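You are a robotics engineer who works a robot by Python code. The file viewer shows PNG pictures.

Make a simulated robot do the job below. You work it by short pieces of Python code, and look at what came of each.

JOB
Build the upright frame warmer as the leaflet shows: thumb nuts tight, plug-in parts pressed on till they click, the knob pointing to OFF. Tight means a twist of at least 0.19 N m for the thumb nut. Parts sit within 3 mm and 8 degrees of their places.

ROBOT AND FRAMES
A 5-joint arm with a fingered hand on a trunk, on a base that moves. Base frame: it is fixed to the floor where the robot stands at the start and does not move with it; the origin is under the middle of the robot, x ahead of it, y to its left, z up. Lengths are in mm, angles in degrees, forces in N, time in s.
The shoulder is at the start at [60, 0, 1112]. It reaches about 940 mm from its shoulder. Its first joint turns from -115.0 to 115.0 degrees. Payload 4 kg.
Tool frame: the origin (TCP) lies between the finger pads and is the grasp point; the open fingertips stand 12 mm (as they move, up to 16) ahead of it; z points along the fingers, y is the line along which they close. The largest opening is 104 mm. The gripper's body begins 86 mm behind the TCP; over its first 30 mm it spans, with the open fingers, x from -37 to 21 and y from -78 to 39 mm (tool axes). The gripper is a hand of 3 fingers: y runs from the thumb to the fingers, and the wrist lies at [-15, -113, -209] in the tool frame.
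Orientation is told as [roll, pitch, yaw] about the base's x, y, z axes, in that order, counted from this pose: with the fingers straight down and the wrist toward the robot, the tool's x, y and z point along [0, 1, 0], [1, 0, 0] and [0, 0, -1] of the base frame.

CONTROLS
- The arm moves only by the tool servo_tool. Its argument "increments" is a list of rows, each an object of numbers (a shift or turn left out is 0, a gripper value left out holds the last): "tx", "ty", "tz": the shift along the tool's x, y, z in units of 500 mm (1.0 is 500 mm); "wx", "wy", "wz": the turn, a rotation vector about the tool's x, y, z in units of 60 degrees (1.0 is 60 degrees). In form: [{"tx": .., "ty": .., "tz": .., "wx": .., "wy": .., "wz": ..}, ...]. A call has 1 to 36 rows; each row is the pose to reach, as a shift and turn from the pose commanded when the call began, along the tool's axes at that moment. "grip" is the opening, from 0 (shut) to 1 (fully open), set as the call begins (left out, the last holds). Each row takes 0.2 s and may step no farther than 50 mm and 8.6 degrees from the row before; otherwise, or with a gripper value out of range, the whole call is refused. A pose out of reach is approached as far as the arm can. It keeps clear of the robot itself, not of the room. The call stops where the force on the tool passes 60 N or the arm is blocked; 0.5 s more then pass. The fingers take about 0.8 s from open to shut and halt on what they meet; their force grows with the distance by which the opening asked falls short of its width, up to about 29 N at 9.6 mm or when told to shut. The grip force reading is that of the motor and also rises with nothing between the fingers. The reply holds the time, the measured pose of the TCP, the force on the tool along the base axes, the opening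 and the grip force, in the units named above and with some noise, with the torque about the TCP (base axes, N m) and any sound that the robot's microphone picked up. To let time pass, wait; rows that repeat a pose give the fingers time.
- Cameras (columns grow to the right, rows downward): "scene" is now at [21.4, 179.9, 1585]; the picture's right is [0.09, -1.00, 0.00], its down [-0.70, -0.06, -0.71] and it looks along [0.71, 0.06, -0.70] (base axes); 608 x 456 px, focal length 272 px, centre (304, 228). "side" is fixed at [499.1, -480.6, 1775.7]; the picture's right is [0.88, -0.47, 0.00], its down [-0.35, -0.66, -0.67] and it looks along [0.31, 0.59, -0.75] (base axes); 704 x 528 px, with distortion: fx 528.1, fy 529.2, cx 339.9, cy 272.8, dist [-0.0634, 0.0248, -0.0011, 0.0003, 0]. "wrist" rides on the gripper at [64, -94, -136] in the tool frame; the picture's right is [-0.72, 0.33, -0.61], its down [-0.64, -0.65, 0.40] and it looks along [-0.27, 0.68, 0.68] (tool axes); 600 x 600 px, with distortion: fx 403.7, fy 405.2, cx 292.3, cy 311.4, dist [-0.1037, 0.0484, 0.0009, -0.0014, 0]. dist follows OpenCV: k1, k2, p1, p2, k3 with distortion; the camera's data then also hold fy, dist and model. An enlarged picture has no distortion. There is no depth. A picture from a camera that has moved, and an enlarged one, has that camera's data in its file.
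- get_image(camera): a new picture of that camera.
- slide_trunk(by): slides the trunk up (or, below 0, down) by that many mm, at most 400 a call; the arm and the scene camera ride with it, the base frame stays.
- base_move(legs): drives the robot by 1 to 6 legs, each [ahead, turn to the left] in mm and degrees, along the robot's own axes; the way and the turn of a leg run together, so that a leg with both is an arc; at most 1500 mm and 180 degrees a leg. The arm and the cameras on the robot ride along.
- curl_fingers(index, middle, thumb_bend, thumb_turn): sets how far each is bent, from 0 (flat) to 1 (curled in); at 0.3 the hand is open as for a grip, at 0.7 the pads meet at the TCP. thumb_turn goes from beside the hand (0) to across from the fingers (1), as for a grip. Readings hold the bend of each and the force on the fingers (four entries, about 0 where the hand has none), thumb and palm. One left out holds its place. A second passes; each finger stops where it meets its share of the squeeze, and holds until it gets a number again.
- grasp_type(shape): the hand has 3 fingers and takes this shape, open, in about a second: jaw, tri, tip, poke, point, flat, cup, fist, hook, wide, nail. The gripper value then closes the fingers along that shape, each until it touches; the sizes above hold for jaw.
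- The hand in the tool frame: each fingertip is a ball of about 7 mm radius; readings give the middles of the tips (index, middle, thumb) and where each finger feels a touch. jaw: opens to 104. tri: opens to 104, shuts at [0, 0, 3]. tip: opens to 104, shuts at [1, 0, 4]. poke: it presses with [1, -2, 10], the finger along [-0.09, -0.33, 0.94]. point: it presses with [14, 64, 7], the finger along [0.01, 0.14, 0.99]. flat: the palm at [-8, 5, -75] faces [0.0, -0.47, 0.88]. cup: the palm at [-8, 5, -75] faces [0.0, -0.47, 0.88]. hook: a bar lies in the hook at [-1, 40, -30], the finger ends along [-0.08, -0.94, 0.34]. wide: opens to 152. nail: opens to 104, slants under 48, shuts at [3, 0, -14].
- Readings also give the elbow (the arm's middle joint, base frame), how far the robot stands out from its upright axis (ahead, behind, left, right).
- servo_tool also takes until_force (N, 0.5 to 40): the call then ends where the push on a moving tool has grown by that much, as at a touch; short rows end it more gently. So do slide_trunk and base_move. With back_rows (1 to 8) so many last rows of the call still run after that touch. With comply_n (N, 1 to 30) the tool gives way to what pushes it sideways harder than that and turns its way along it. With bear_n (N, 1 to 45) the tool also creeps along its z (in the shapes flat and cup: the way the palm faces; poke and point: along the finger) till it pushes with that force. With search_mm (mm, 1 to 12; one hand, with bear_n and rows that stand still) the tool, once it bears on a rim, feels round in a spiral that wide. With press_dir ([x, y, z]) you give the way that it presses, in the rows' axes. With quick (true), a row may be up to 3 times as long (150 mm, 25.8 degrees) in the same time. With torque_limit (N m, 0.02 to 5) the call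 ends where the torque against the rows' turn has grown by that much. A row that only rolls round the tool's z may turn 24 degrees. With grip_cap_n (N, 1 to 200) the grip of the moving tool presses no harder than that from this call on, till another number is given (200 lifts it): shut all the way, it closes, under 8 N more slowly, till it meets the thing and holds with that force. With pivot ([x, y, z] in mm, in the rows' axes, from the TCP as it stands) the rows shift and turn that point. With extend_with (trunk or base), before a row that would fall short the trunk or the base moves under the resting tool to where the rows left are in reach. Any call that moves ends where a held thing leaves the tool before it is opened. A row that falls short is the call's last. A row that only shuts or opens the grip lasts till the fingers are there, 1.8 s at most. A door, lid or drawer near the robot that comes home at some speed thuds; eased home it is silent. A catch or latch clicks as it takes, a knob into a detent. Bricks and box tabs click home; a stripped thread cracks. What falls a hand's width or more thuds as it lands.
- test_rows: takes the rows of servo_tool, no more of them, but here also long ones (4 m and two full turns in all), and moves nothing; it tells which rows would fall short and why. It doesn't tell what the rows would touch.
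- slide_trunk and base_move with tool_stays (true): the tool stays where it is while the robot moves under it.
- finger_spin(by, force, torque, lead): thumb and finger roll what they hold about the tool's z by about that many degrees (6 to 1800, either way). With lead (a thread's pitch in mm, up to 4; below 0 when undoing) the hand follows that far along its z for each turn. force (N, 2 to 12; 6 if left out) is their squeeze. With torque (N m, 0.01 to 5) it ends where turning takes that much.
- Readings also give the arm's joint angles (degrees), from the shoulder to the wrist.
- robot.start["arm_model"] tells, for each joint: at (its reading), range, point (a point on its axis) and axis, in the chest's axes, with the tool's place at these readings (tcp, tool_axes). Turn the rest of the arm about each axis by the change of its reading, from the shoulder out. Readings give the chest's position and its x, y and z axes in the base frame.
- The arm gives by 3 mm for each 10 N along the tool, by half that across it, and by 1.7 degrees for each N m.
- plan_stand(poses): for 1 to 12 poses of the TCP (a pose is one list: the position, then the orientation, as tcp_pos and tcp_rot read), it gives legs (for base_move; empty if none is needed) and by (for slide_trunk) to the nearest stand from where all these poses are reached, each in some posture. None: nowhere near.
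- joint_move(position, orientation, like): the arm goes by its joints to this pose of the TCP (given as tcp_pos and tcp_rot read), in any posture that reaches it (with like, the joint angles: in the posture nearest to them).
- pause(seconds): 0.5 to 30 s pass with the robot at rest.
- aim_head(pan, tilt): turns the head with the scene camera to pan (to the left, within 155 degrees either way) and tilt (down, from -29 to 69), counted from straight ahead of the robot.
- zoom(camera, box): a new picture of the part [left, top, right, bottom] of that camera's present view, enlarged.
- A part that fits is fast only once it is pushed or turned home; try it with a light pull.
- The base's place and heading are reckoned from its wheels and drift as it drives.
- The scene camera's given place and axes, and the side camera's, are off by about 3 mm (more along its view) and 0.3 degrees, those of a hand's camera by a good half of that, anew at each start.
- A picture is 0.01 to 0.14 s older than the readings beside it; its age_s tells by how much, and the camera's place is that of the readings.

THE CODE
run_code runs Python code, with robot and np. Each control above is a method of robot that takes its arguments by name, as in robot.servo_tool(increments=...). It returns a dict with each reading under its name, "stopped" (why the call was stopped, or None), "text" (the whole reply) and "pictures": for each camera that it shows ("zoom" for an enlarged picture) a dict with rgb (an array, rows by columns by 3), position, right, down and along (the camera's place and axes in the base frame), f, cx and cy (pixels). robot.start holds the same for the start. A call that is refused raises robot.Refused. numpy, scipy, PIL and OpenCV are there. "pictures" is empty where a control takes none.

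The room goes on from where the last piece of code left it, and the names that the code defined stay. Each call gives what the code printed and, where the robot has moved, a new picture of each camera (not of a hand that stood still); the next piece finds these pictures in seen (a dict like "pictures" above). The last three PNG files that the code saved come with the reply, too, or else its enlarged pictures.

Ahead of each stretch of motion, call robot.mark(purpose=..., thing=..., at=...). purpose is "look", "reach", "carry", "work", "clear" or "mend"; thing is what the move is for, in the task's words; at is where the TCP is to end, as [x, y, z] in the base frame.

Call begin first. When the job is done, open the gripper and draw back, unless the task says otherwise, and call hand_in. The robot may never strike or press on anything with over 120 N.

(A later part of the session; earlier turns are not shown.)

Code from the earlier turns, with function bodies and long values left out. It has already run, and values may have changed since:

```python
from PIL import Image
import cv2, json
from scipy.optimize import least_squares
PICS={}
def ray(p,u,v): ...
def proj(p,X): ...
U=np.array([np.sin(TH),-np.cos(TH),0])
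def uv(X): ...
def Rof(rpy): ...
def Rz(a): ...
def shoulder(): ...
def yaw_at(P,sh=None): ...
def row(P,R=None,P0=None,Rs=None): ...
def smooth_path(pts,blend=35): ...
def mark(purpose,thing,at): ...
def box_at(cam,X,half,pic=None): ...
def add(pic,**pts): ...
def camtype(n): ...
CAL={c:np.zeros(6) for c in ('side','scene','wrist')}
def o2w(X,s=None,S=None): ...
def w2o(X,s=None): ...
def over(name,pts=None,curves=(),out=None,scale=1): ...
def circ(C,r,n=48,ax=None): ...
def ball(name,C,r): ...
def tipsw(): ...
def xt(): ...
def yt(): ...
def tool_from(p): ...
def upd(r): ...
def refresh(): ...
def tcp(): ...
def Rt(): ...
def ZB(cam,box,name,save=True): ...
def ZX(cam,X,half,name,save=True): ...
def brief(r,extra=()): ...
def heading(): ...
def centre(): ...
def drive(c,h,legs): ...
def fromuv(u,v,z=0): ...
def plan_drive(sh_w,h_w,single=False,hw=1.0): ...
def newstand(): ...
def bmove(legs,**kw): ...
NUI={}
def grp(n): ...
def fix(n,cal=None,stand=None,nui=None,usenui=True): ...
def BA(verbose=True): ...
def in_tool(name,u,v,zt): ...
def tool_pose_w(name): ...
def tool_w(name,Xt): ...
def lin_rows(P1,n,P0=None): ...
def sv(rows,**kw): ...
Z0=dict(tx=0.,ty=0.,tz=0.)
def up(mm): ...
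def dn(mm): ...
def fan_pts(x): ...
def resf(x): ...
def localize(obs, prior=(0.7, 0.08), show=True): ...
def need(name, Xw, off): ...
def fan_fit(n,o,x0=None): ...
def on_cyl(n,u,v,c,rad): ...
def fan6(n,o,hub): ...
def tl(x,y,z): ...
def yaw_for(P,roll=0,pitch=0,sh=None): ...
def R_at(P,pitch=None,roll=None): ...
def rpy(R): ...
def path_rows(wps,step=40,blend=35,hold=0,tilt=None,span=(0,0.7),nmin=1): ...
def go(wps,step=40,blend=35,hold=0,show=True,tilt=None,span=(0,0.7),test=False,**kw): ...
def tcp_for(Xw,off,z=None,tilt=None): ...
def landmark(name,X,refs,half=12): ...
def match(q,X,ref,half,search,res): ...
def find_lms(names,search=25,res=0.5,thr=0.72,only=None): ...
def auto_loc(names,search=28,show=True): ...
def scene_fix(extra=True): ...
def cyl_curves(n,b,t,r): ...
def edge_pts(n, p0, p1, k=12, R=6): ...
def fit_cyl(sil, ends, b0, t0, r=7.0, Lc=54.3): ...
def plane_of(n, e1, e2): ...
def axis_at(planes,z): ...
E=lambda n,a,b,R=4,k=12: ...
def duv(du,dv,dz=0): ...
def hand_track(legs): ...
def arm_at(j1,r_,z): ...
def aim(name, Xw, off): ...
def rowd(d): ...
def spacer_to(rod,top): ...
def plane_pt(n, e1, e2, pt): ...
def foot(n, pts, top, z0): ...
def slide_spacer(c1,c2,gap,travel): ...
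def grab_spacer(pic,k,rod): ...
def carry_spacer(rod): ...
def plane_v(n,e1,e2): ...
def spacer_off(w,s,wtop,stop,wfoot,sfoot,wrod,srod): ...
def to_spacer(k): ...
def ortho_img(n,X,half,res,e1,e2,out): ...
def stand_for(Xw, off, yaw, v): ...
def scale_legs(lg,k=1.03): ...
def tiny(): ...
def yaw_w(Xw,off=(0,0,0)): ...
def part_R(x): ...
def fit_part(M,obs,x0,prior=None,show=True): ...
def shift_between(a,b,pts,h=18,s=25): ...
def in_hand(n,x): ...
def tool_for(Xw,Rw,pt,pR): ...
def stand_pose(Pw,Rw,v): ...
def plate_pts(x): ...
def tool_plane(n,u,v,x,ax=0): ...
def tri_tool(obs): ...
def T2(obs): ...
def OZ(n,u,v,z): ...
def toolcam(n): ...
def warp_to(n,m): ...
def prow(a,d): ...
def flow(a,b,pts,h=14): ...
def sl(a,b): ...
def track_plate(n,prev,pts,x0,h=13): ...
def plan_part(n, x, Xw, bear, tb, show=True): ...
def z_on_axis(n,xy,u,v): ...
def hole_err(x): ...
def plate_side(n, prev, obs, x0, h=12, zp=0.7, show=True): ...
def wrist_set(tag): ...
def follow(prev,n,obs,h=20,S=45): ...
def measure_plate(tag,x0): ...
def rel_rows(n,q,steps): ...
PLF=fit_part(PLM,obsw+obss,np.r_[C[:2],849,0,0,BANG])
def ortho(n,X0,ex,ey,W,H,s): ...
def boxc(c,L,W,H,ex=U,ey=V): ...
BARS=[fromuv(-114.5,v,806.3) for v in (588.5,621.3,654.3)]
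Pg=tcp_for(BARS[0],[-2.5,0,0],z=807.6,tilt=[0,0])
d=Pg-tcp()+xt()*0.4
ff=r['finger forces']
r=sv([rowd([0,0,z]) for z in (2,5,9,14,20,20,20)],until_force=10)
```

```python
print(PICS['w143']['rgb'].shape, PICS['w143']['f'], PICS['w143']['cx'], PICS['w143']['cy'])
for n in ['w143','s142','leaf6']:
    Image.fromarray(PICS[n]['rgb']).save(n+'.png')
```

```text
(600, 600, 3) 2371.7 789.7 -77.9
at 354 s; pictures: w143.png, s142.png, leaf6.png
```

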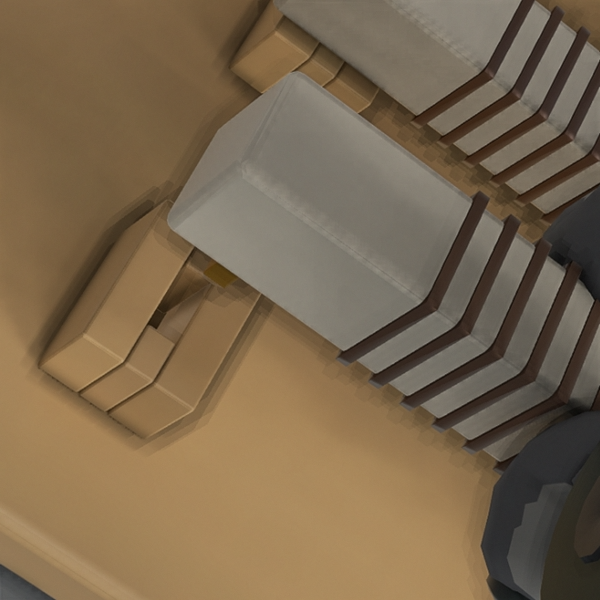

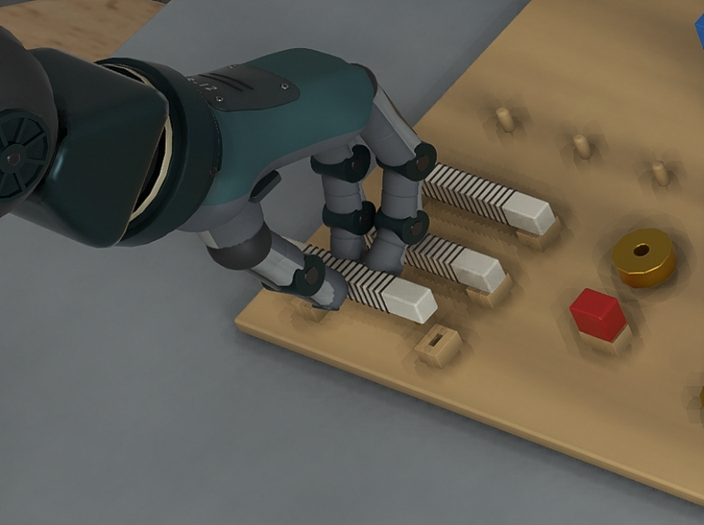

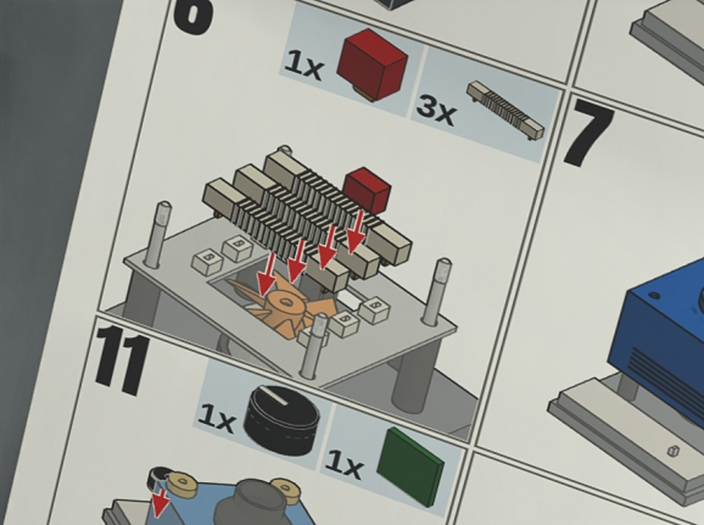

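```python
p=ZX('side',BARS[0]+[0,0,19]+U*15,58.7,'s144')
ZX('scene',BARS[0]+[0,0,19],50.7,'c144')
```

```text
at 354 s; pictures: s144.png, c144.png
```

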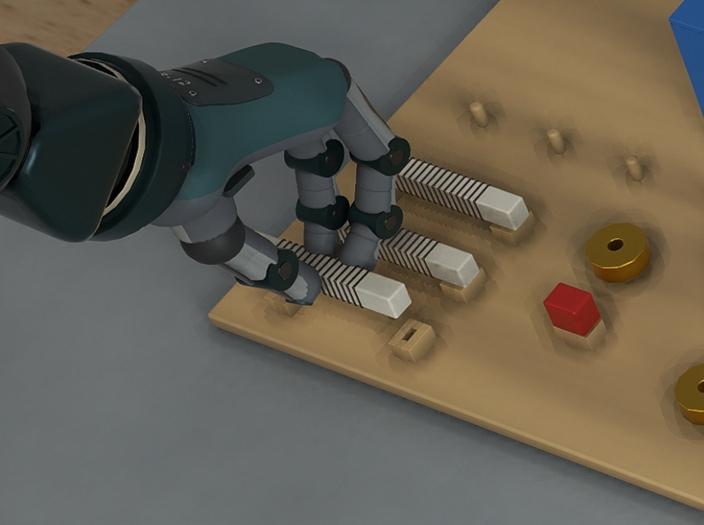

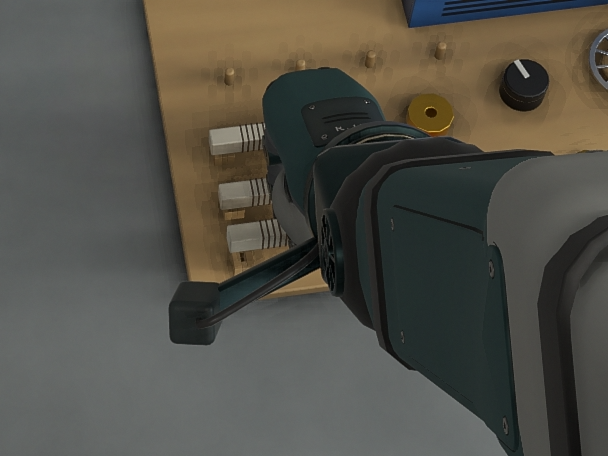

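```python
BM={'TFL':[-38,-5,0],'TBL':[-38,5,0],'BFL':[-38,-5,-12],'BBL':[-38,5,-12],'TFR':[38,-5,0],'TBR':[38,5,0],'BFR':[38,-5,-12],'BBR':[38,5,-12],'bladeL':[-30.9,0,-18],'bladeR':[30.9,0,-18]}
def crop(n,box,s,out):
    im=Image.fromarray(PICS[n]['rgb']).crop(box); im=im.resize((im.width*s,im.height*s),Image.BICUBIC); im.save(out+'.png')
print([n for n in NUI if '14' in str(n) or '353' in str(n) or '354' in str(n)], grp('w143'), grp('w142'))
x0=np.r_[BARS[0]+[0,0,19],0,0,38.7]
obs=[('w143','TFL',243,168),('w143','TBL',297,70),('w143','BFL',165,226),('w143','BBL',220,129),('s144','TFR',392,305),('s144','TBR',408,289),('s144','BFR',395,319)]
xb=fit_part(BM,obs,x0)
def bar_curves(x):
    R=part_R(x); cs=boxc([0,0,0],76,10,12,[1,0,0],[0,1,0])+boxc([-30.9,0,-12],1.8,5,6,[1,0,0],[0,1,0])+boxc([30.9,0,-12],1.8,5,6,[1,0,0],[0,1,0])
    return [x[:3]+c@R.T for c in cs]
over('w143',curves=bar_curves(xb),out='a'); over('s144',curves=bar_curves(xb),out='b',scale=2)
pt,pR=in_hand('w143',xb); print(pt,pR.round(3))
```

```text
[] w143 w143
part uv [-115.1   587.2   823.52] tilt(back up, right down) [-3.46  2.34] bearing 36.45 px [-0.7 -0.1  9.7 -0.5 -9.7  0.2  0.6  0.6 -1.1 -1.3  0.5 -2.3  3.2  4.2]
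[-1.61 -2.49  5.05] [[-1.   -0.   -0.04]
 [-0.01  1.    0.06]
 [ 0.04  0.06 -1.  ]]
at 354 s; pictures: a.png, b.png
```

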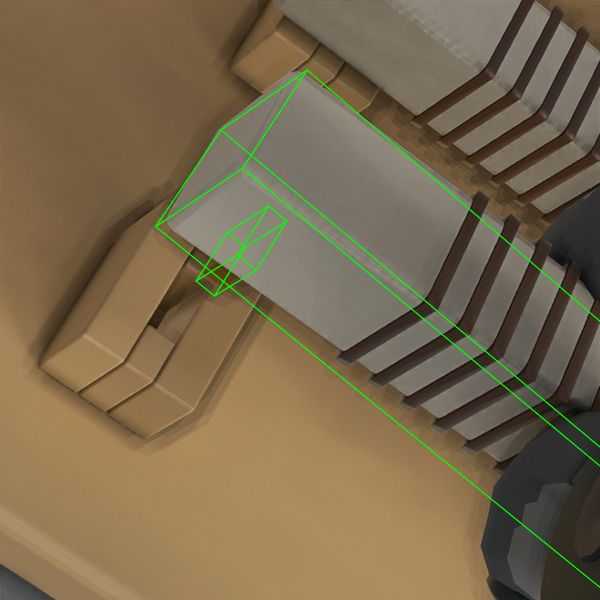

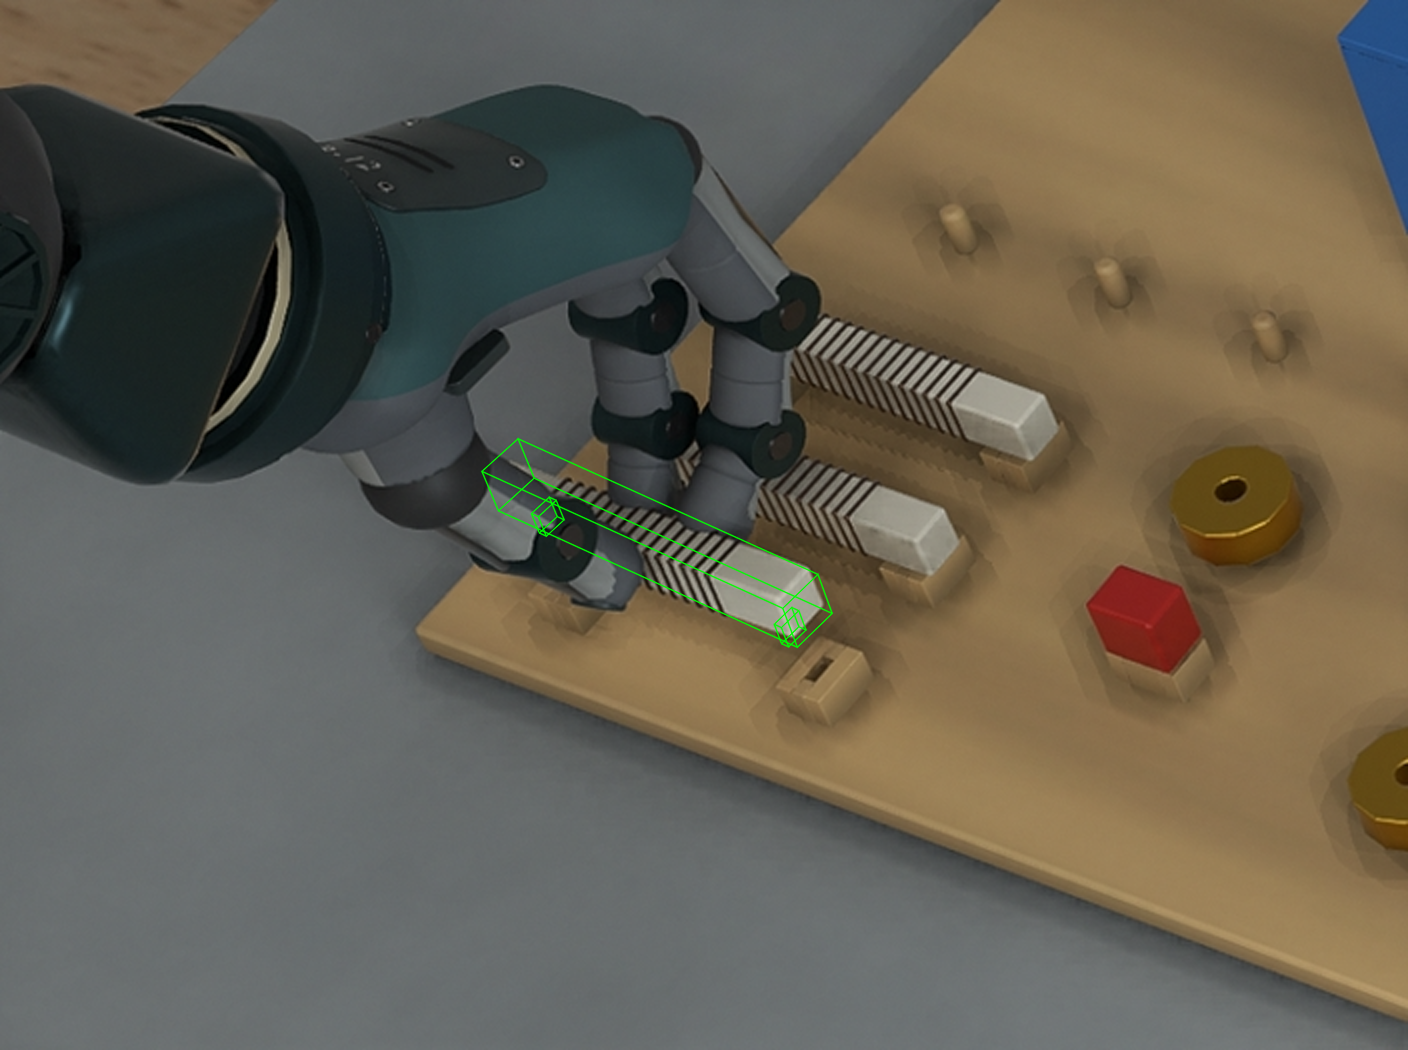

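```python
for n in ['w141','w142']:
    print(n,PICS[n]['f'],PICS[n]['cx'],PICS[n]['cy'],PICS[n]['tcp'])
    Image.fromarray(PICS[n]['rgb']).save(n+'.png')
print(CAL)
p=ZB('wrist',[70,300,330,560],'w144')
```

```text
w141 1481.6 533.8 43.3 [406.99 441.22 811.19]
w142 1481.6 533.8 43.3 [406.48 443.23 828.56]
{'side': array([-1.04,  0.01,  5.49, -0.09,  0.07, -0.06]), 'scene': array([ 1.33, -0.78,  0.77,  0.21,  0.14, -0.16]), 'wrist': array([ 0.33,  0.17, -0.74,  0.11, -0.02,  0.1 ])}
at 354 s; pictures: w141.png, w142.png, w144.png
```

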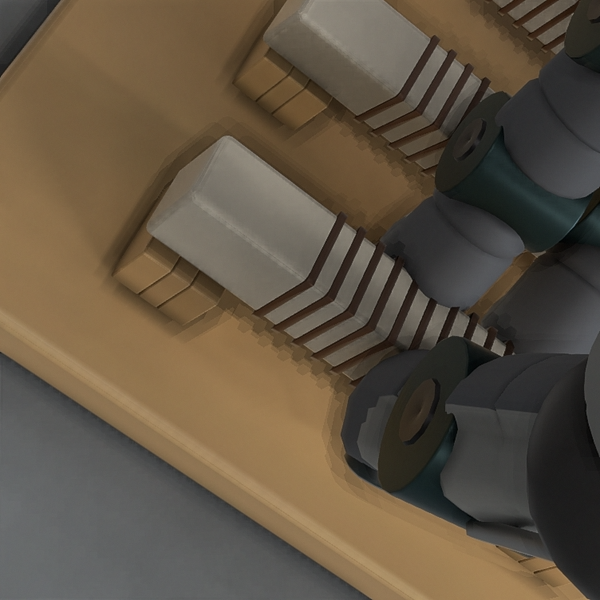

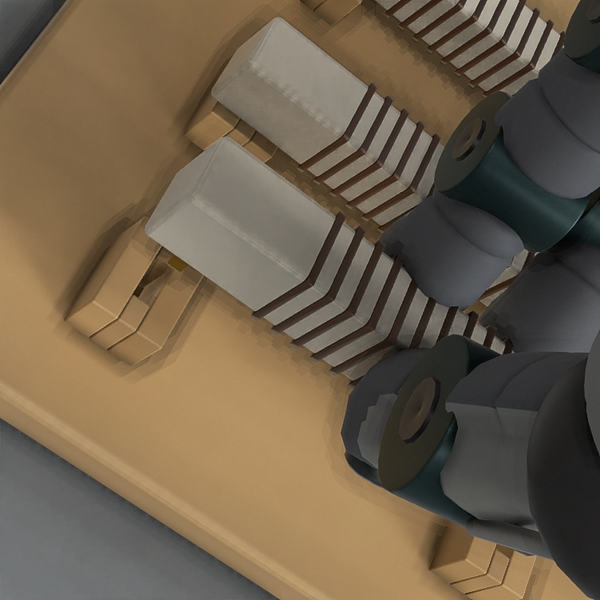

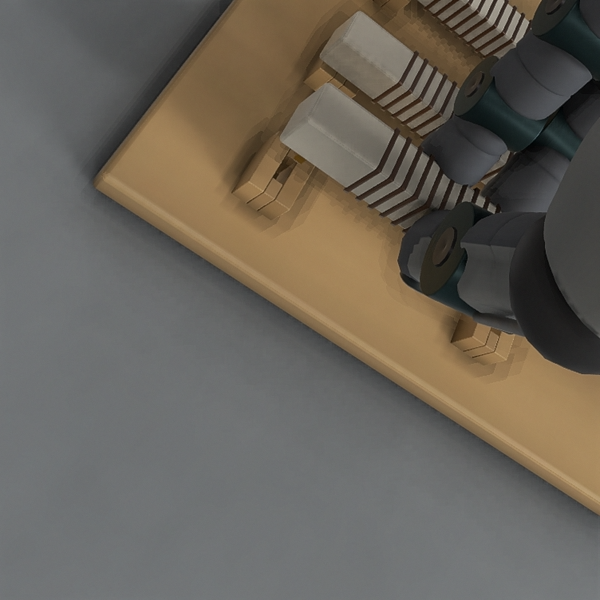

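```python
from scipy.ndimage import map_coordinates, gaussian_filter
def line_dist(o,d,A,e):
    n=np.cross(d,e); n/=np.linalg.norm(n); return (o-A)@n, n
def sil_edges(L,W,H,r,xr=(-36.5,-21.5)):
    # inner edges (shrunk by r) of a rounded box, origin at the top centre; with outward directions
    a,b=L/2-r,W/2-r
    return {'TB':([xr[0],b,-r],[xr[1],b,-r],[0,1,1]),'BF':([xr[0],-b,-H+r],[xr[1],-b,-H+r],[0,-1,-1]),
            'LB':([-a,b,-1.8],[-a,b,-H+1.8],[-1,1,0]),'LBo':([-a,-b+1,-H+r],[-a,b-1,-H+r],[-1,0,-1])}
def find_edge(n,A,B,out,r,chan,S=10,N=9):
    q=fix(n); A,B=np.array(A),np.array(B); e=(B-A)/np.linalg.norm(B-A); res=[]
    for t in np.linspace(0,1,N):
        X=A+(B-A)*t; nn=np.cross(X-q['position'],e); nn/=np.linalg.norm(nn); nn*=np.sign(nn@out)
        p0=proj(q,X+nn*r); p1=proj(q,X+nn*r+e); p2=proj(q,X+nn*(r+1)); tt=(p1-p0)/np.linalg.norm(p1-p0); m=np.array([-tt[1],tt[0]]); m*=np.sign(m@(p2-p0))
        s=np.arange(-S,S+.01,.25); prof=np.mean([map_coordinates(chan,[p0[1]+s*m[1]+k*tt[1],p0[0]+s*m[0]+k*tt[0]],order=1) for k in range(-3,4)],0)
        g=-np.gradient(prof); i=g.argmax(); lo,hi=max(i-6,0),min(i+7,len(s)); w=np.clip(g[lo:hi]-g[i]*.4,0,None)
        res.append(p0+m*(s[lo:hi]@w/w.sum()))
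    return np.array(res)
def greyness(n):
    im=PICS[n]['rgb'].astype(float); return gaussian_filter(im[...,2]*1.0-0.55*im[...,0],0.7)
def edge_res(n,x,E,pts,r):
    q=fix(n); R=part_R(x); out=[]
    for k,P in pts.items():
        A,B,o_=E[k]; A=x[:3]+R@np.array(A,float); B=x[:3]+R@np.array(B,float); e=(B-A)/np.linalg.norm(B-A); ow=R@np.array(o_,float)
        for u,v in P:
            o,d=ray(q,u,v); nn=np.cross(d,e); nn/=np.linalg.norm(nn); nn*=np.sign(nn@ow); out.append((o-A)@nn-r)
    return np.array(out)
def get_pts(n,x,E,r,chan,S=10,keys=None):
    R=part_R(x); return {k:find_edge(n,x[:3]+R@np.array(A,float),x[:3]+R@np.array(B,float),R@np.array(o_,float),r,chan,S) for k,(A,B,o_) in E.items() if keys is None or k in keys}
def show_pts(n,pts,out):
    im=PICS[n]['rgb'].copy()
    for P in pts.values():
        for u,v in P: cv2.circle(im,(int(u*16),int(v*16)),24,(255,0,0),-1,cv2.LINE_AA,4)
    Image.fromarray(im).save(out+'.png')
E=sil_edges(76,10,12,1.0)
pts=get_pts('w143',xb,E,1.0,greyness('w143'),S=16); show_pts('w143',pts,'a')
for r_ in (0.5,1.0,1.5):
    E=sil_edges(76,10,12,r_)
    f=lambda x: np.r_[edge_res('w143',x,E,pts,r_)/0.05,(x[4]-0)/0.3,(x[2]-823.8)/1.0]
    s=least_squares(f,xb,loss='soft_l1'); print(r_,uv(s.x[:3]),s.x[3:],np.abs(s.fun[:-2]).mean()*0.05,in_hand('w143',s.x)[0])
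```

```text
0.5 [-114.95  591.08  821.78] [-2.14  0.   39.17] 0.06979314072244593 [-1.63  1.39  6.78]
1.0 [-115.63  589.45  824.65] [-3.59  0.09 39.23] 0.06296437233456359 [-1.01 -0.26  3.91]
1.5 [-116.49  587.18  828.4 ] [-4.07  0.05 39.23] 0.0656520398953354 [-0.24 -2.56  0.16]
at 354 s; pictures: a.png
```

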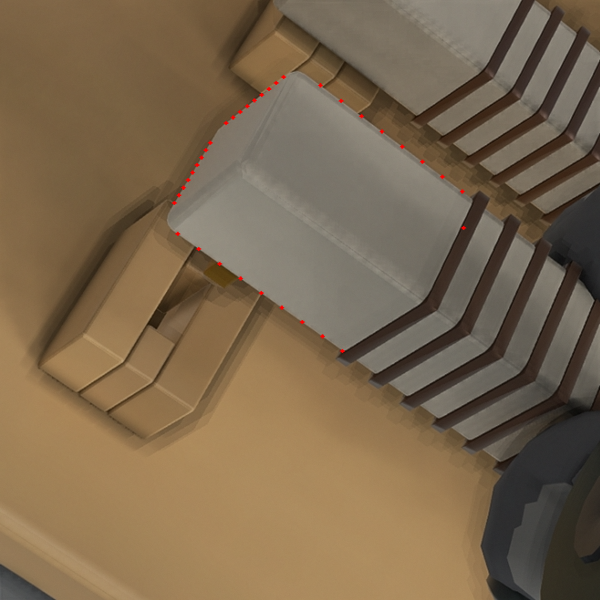

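```python
crop('w143',(330,180,600,480),4,'a'); crop('w143',(130,200,290,360),6,'b')
```

```text
at 354 s; pictures: a.png, b.png
```

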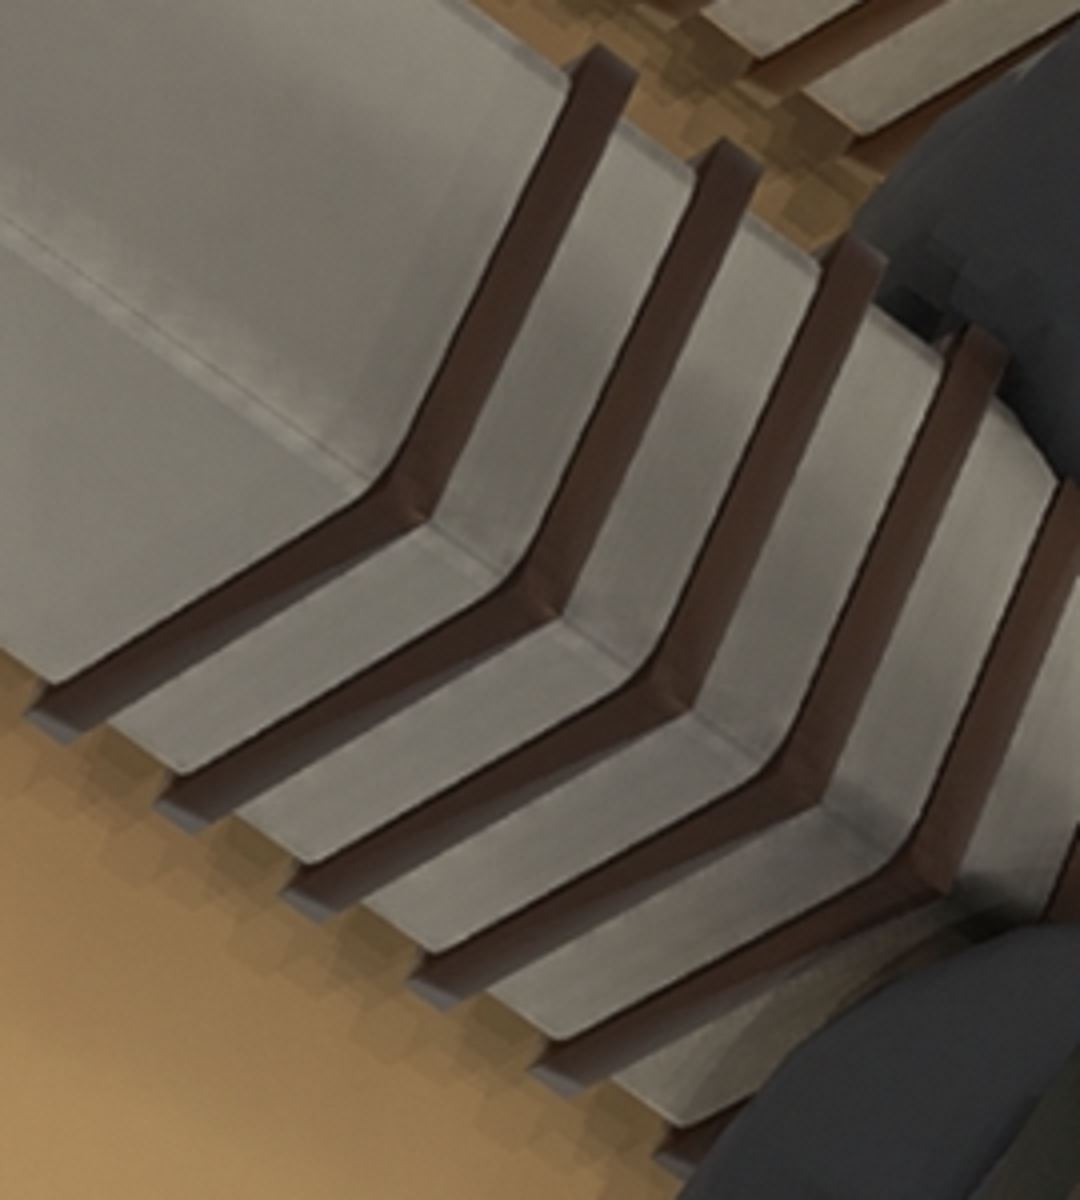

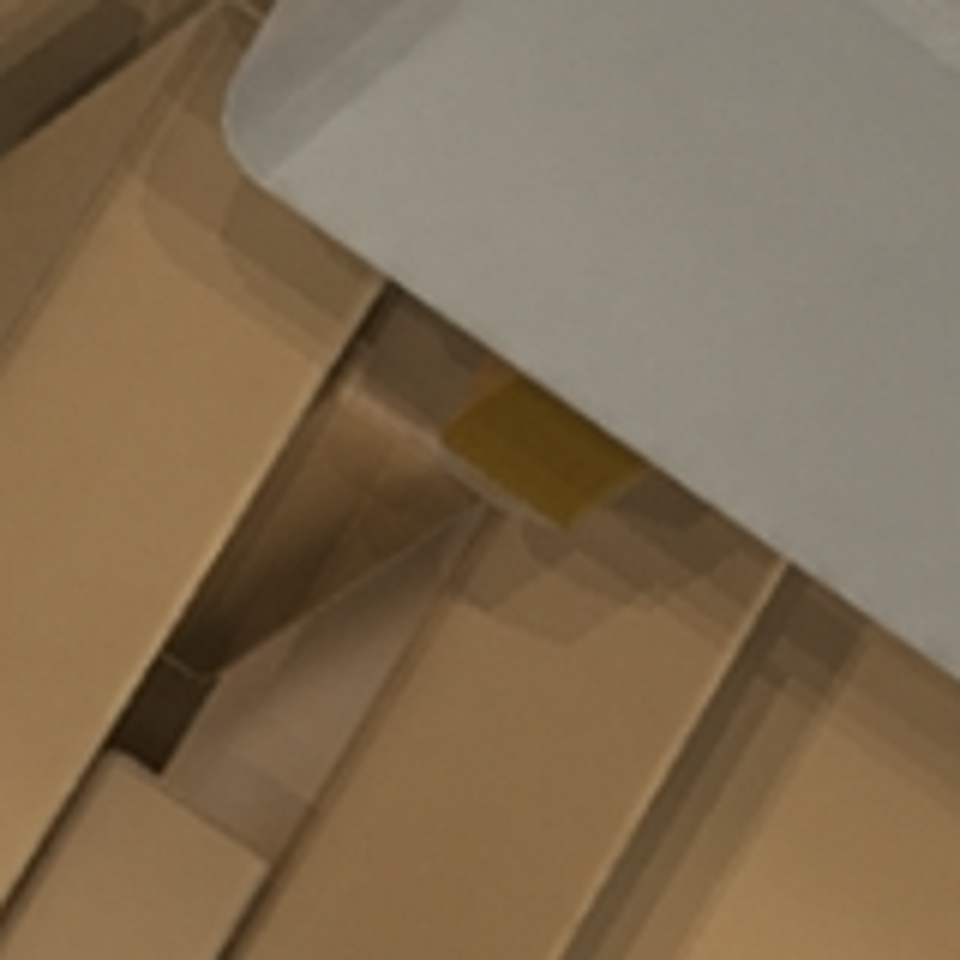

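```python
c4=lambda P:[((u+.5)/4-.5+330,(v+.5)/4-.5+180) for u,v in P]
WTF=c4([(428,522),(560,615),(692,708),(822,800),(950,893)]); WTB=c4([(640,75),(764,170),(887,260),(1008,350)]); WBF=c4([(67,745),(197,835),(322,925),(448,1010),(572,1098)])
pts={k:P[:-1] if k in('TB','BF') else P for k,P in pts.items()}
def wire_res(n,x,m,TF,TB,BF):
    q=fix(n); R=part_R(x); x0_,dx,e=m[:3]; o=[]
    for P,(y,z) in ((TF,(-5-e,e)),(TB,(5+e,e)),(BF,(-5-e,-12-e))):
        for k,p in enumerate(P):
            if p is not None: o+=list(proj(q,x[:3]+R@[x0_+k*dx,y,z])-p)
    return np.array(o)
def f(y):
    x=y[:6]; m=y[6:]; r_=m[3]; E=sil_edges(76,10,12,r_)
    return np.r_[edge_res('w143',x,E,pts,r_)/0.05,wire_res('w143',x,m,WTF,WTB,WBF)/0.7,(x[4]-0)/1.0,(in_hand('w143',x)[0][1]+0.2)/0.4,(r_-1)/.3]
s=least_squares(f,np.r_[xb,-21,3,.3,1],loss='soft_l1'); xb=s.x[:6]; WM=s.x[6:]; print(uv(xb[:3]),xb[3:],WM,in_hand('w143',xb)[0],s.fun.round(1))
R=part_R(xb)
for u,v in ((203.0,273.0),(224.3,288.0)):
    o,d=ray(fix('w143'),u,v); o=(o-xb[:3])@R; d=d@R
    print([ (o+d*(y-o[1])/d[1]).round(2) for y in (-2.0,-2.5,-3)])
over('w143',curves=bar_curves(xb),out='a'); over('s144',curves=bar_curves(xb),out='b',scale=2)
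```

```text
[-115.64  589.5   824.69] [-3.1  -0.08 39.36] [-20.46   3.01   0.27   0.95] [-1.01 -0.22  3.87] [ 0.4  0.3  0.2  0.1  0.1 -0.  -0.1 -0.1 -0.5 -0.1 -0.  -0.1 -0.1 -0.1  0.1  0.1 -0.2 -0.1 -0.3 -0.5 -0.1 -0.1 -0.   0.1  0.2  0.1  0.1  0.1  0.   0.1  0.1
  0.1  0.1  0.2  0.7 -1.1  0.6 -0.3  0.   0.1 -0.3  0.5 -0.5  0.2 -0.2 -0.   0.2 -0.6  0.5  0.3  1.   0.8  0.4 -0.2 -0.5 -0.3  0.  -0.8 -0.3  0.3 -0.4 -0.1
 -0.1 -0.  -0.2]
[array([-31.84,  -2.  , -18.37]), array([-32.03,  -2.5 , -17.57]), array([-32.22,  -3.  , -16.77])]
[array([-29.84,  -2.  , -18.37]), array([-30.05,  -2.5 , -17.58]), array([-30.25,  -3.  , -16.78])]
at 354 s; pictures: a.png, b.png
```

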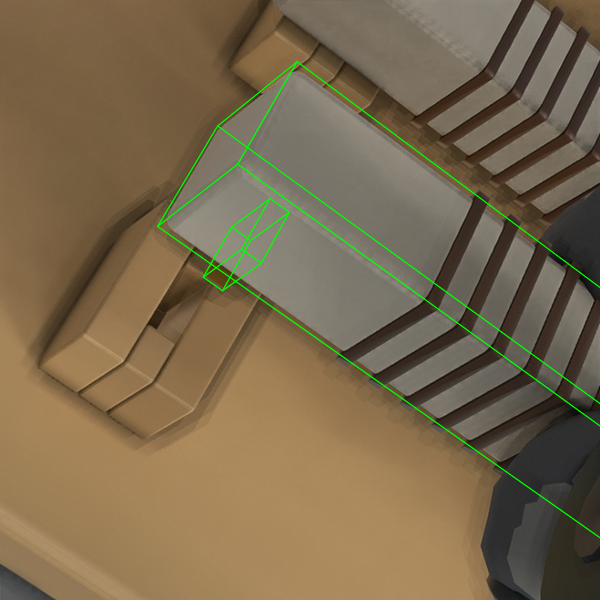

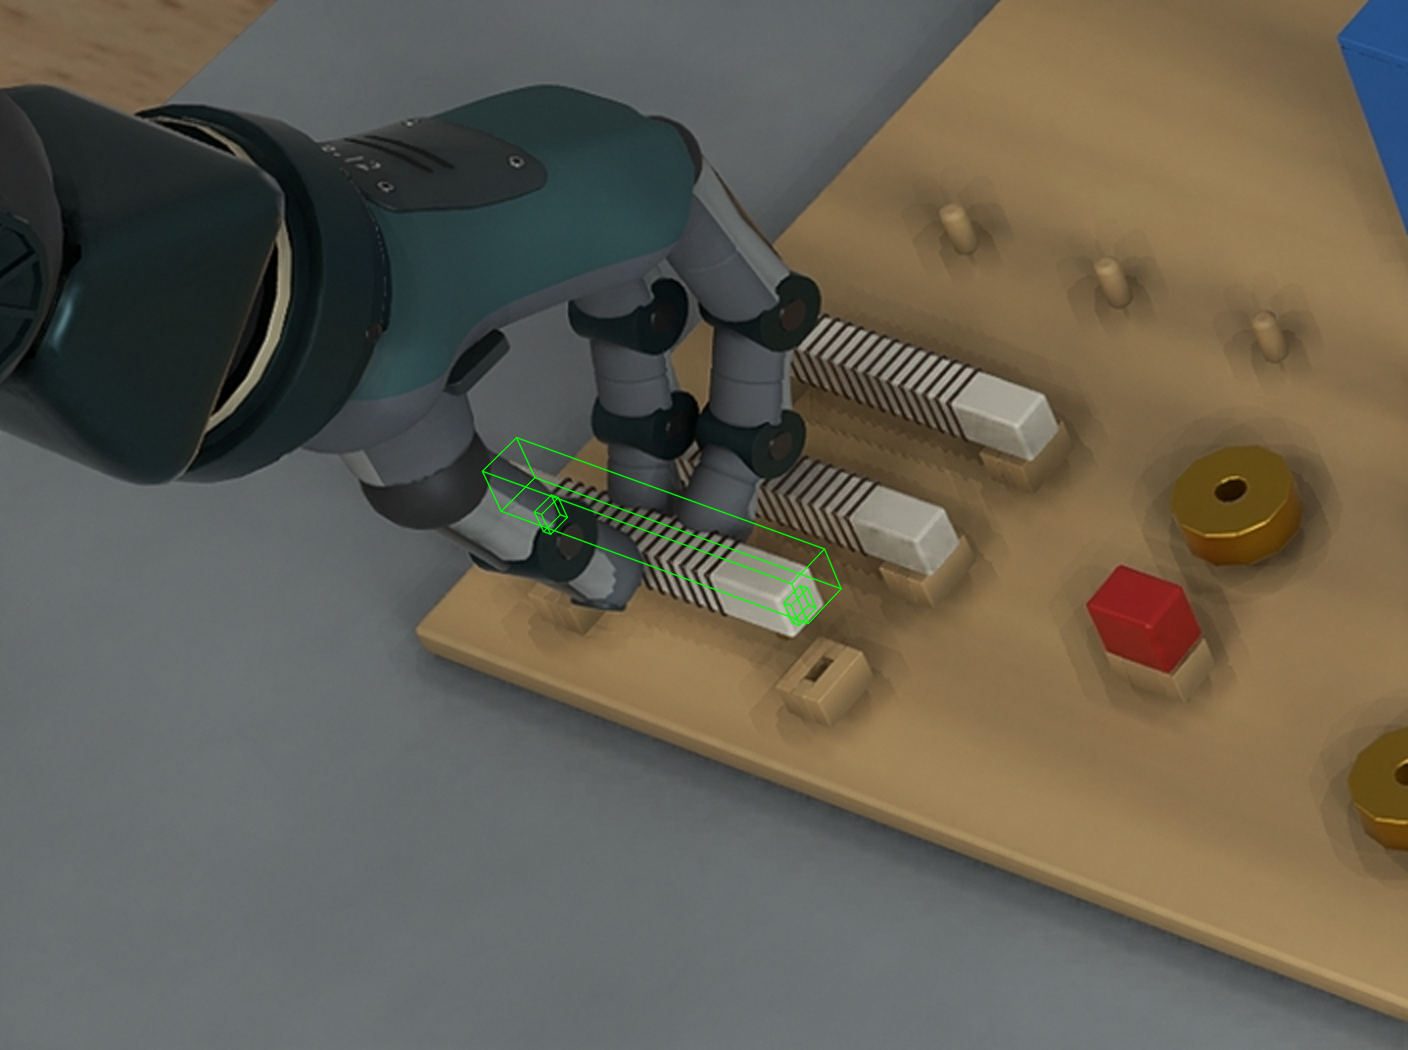

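```python
def fit_bar_sil(n,x0,S=14,show=True):
    r_=0.95; E=sil_edges(76,10,12,r_,xr=(-36.5,-23)); x=np.array(x0,float)
    for it in range(2):
        P=get_pts(n,x,E,r_,greyness(n),S=S if it==0 else 5)
        f=lambda y: np.r_[edge_res(n,y,E,P,r_)/0.05,(y[4]-x0[4])/0.2,(y[2]-x0[2])/1]
        s=least_squares(f,x,loss='soft_l1'); x=s.x
    if show: print(uv(x[:3]),x[3:],'res',np.median(np.abs(s.fun[:-2]))*0.05)
    return x,P
x2,P=fit_bar_sil('w142',np.r_[BARS[1],0,0,38.7]); show_pts('w142',P,'a')
cs=bar_curves(np.r_[BARS[1],0,0,38.7])[:6]+bar_curves(np.r_[BARS[2],0,0,38.7])[:6]
over('s144',curves=cs,out='b',scale=2); over('w142',curves=cs,out='c')
```

```text
[-114.18  622.51  806.05] [ 0.3   0.02 38.85] res 0.01049660912879441
at 354 s; pictures: a.png, b.png, c.png
```

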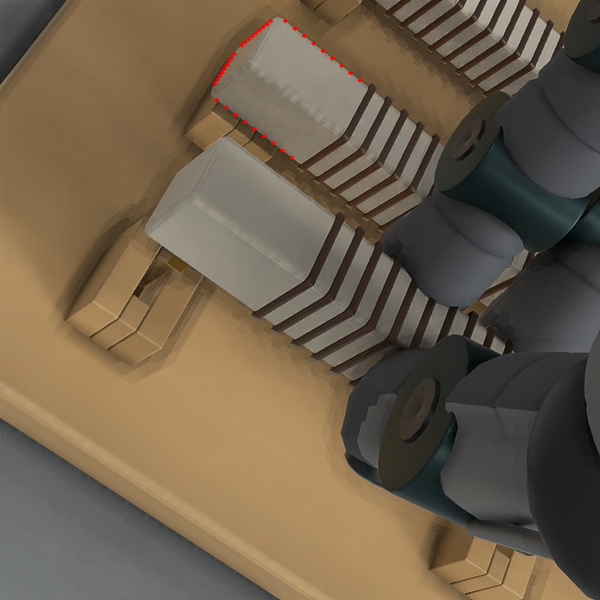

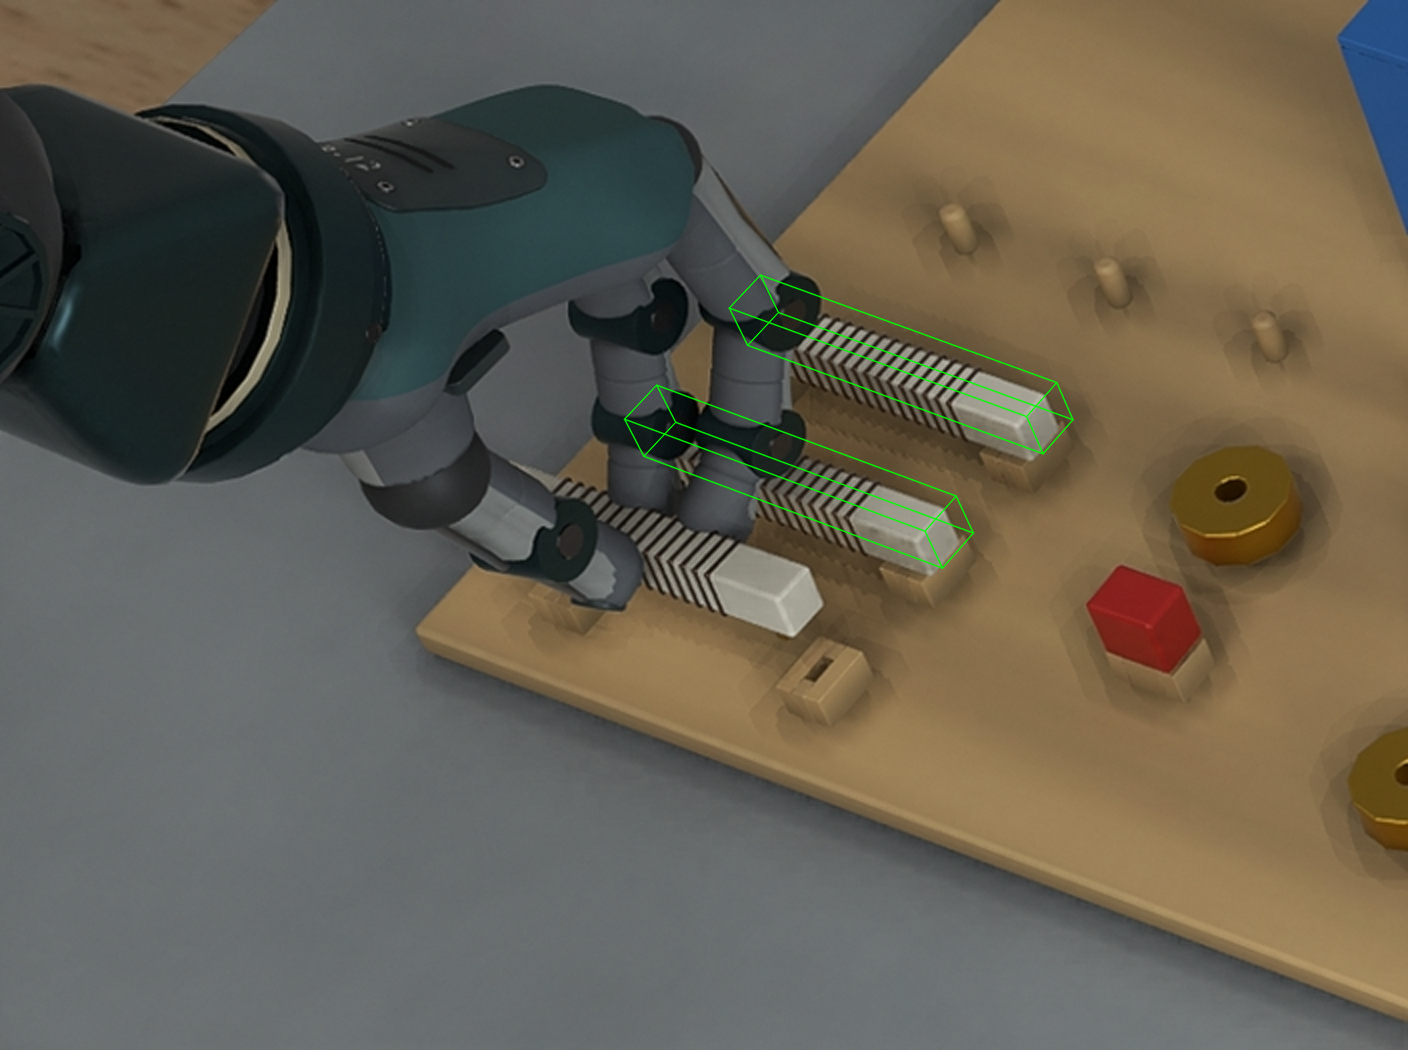

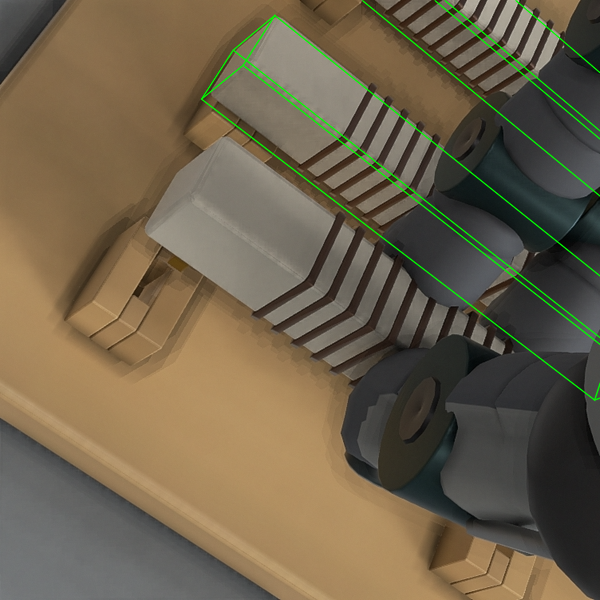

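```python
HB=in_hand('w143',xb)
def plate_pt(p): return PLF[:3]+part_R(PLF)@np.array(p,float)
Xt=plate_pt([0,23,7.7+12]); Rw_part=part_R(PLF)
Pw,Rw=tool_for(Xt,Rw_part,*HB); print(Pw,uv(Pw),rpy(Rw))
sh=stand_pose(Pw,Rw,5); print(uv(sh), np.linalg.norm((Pw-sh)[:2]))
lg=plan_drive(sh,-47.5)
```

```text
[730.97  42.07 874.27] [424.2  596.78 874.27] [-0.58 -2.8  50.48]
[554.54   5.     0.  ] 605.9588698540695
legs [[339.7, -1.6], [339.7, 5.33]] end heading -49.0 centre uv [494.68   1.01] max v 1.0
at 354 s; pictures: none, as the robot has not moved
```

```python
Pup=arm_at(98,606,926); print(Pup,uv(o2w(Pup)))
mark('carry','heater bar',w2o(Pw))
go([tcp()+[0,0,45],Pup],step=35,blend=35,tilt=[-0.58,-2.8],span=(0.2,1))
print(hand_track(lg))
ZB('wrist',[90,320,253,483],'w145')
```

```text
[346.69 533.19 926.  ] [-224.45  596.43  926.  ]
t=355.6 P=[347.73 533.21 925.54] (read [348.1, 533.0, 926.4]) rot=[-0.4, -2.9, 45.7] F=[-0.3, 0.7, 0.0] T=[0.0, -0.02, -0.01] w=4.4 g=15.2 ff=[9.9, 3.8, 0.0, 0.0, 13.7, 0.0] tips=[[5.3, 8.3, 4.2], [-10.3, 8.9, 3.1], [1.1, -11.2, 3.1]] stopped=None
   >> touch: [[4.8, 5.1, 3.6], [-9.6, 3.8, 3.1], [1.9, -5.8, 3.2]]
   err [ 1.04  0.03 -0.46]
[[-135.  597.]
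 [ -46.  597.]
 [  43.  596.]
 [ 133.  594.]
 [ 204.  592.]
 [ 275.  591.]
 [ 346.  593.]
 [ 416.  596.]]
at 356 s; pictures: scene, wrist, side, w145.png
```

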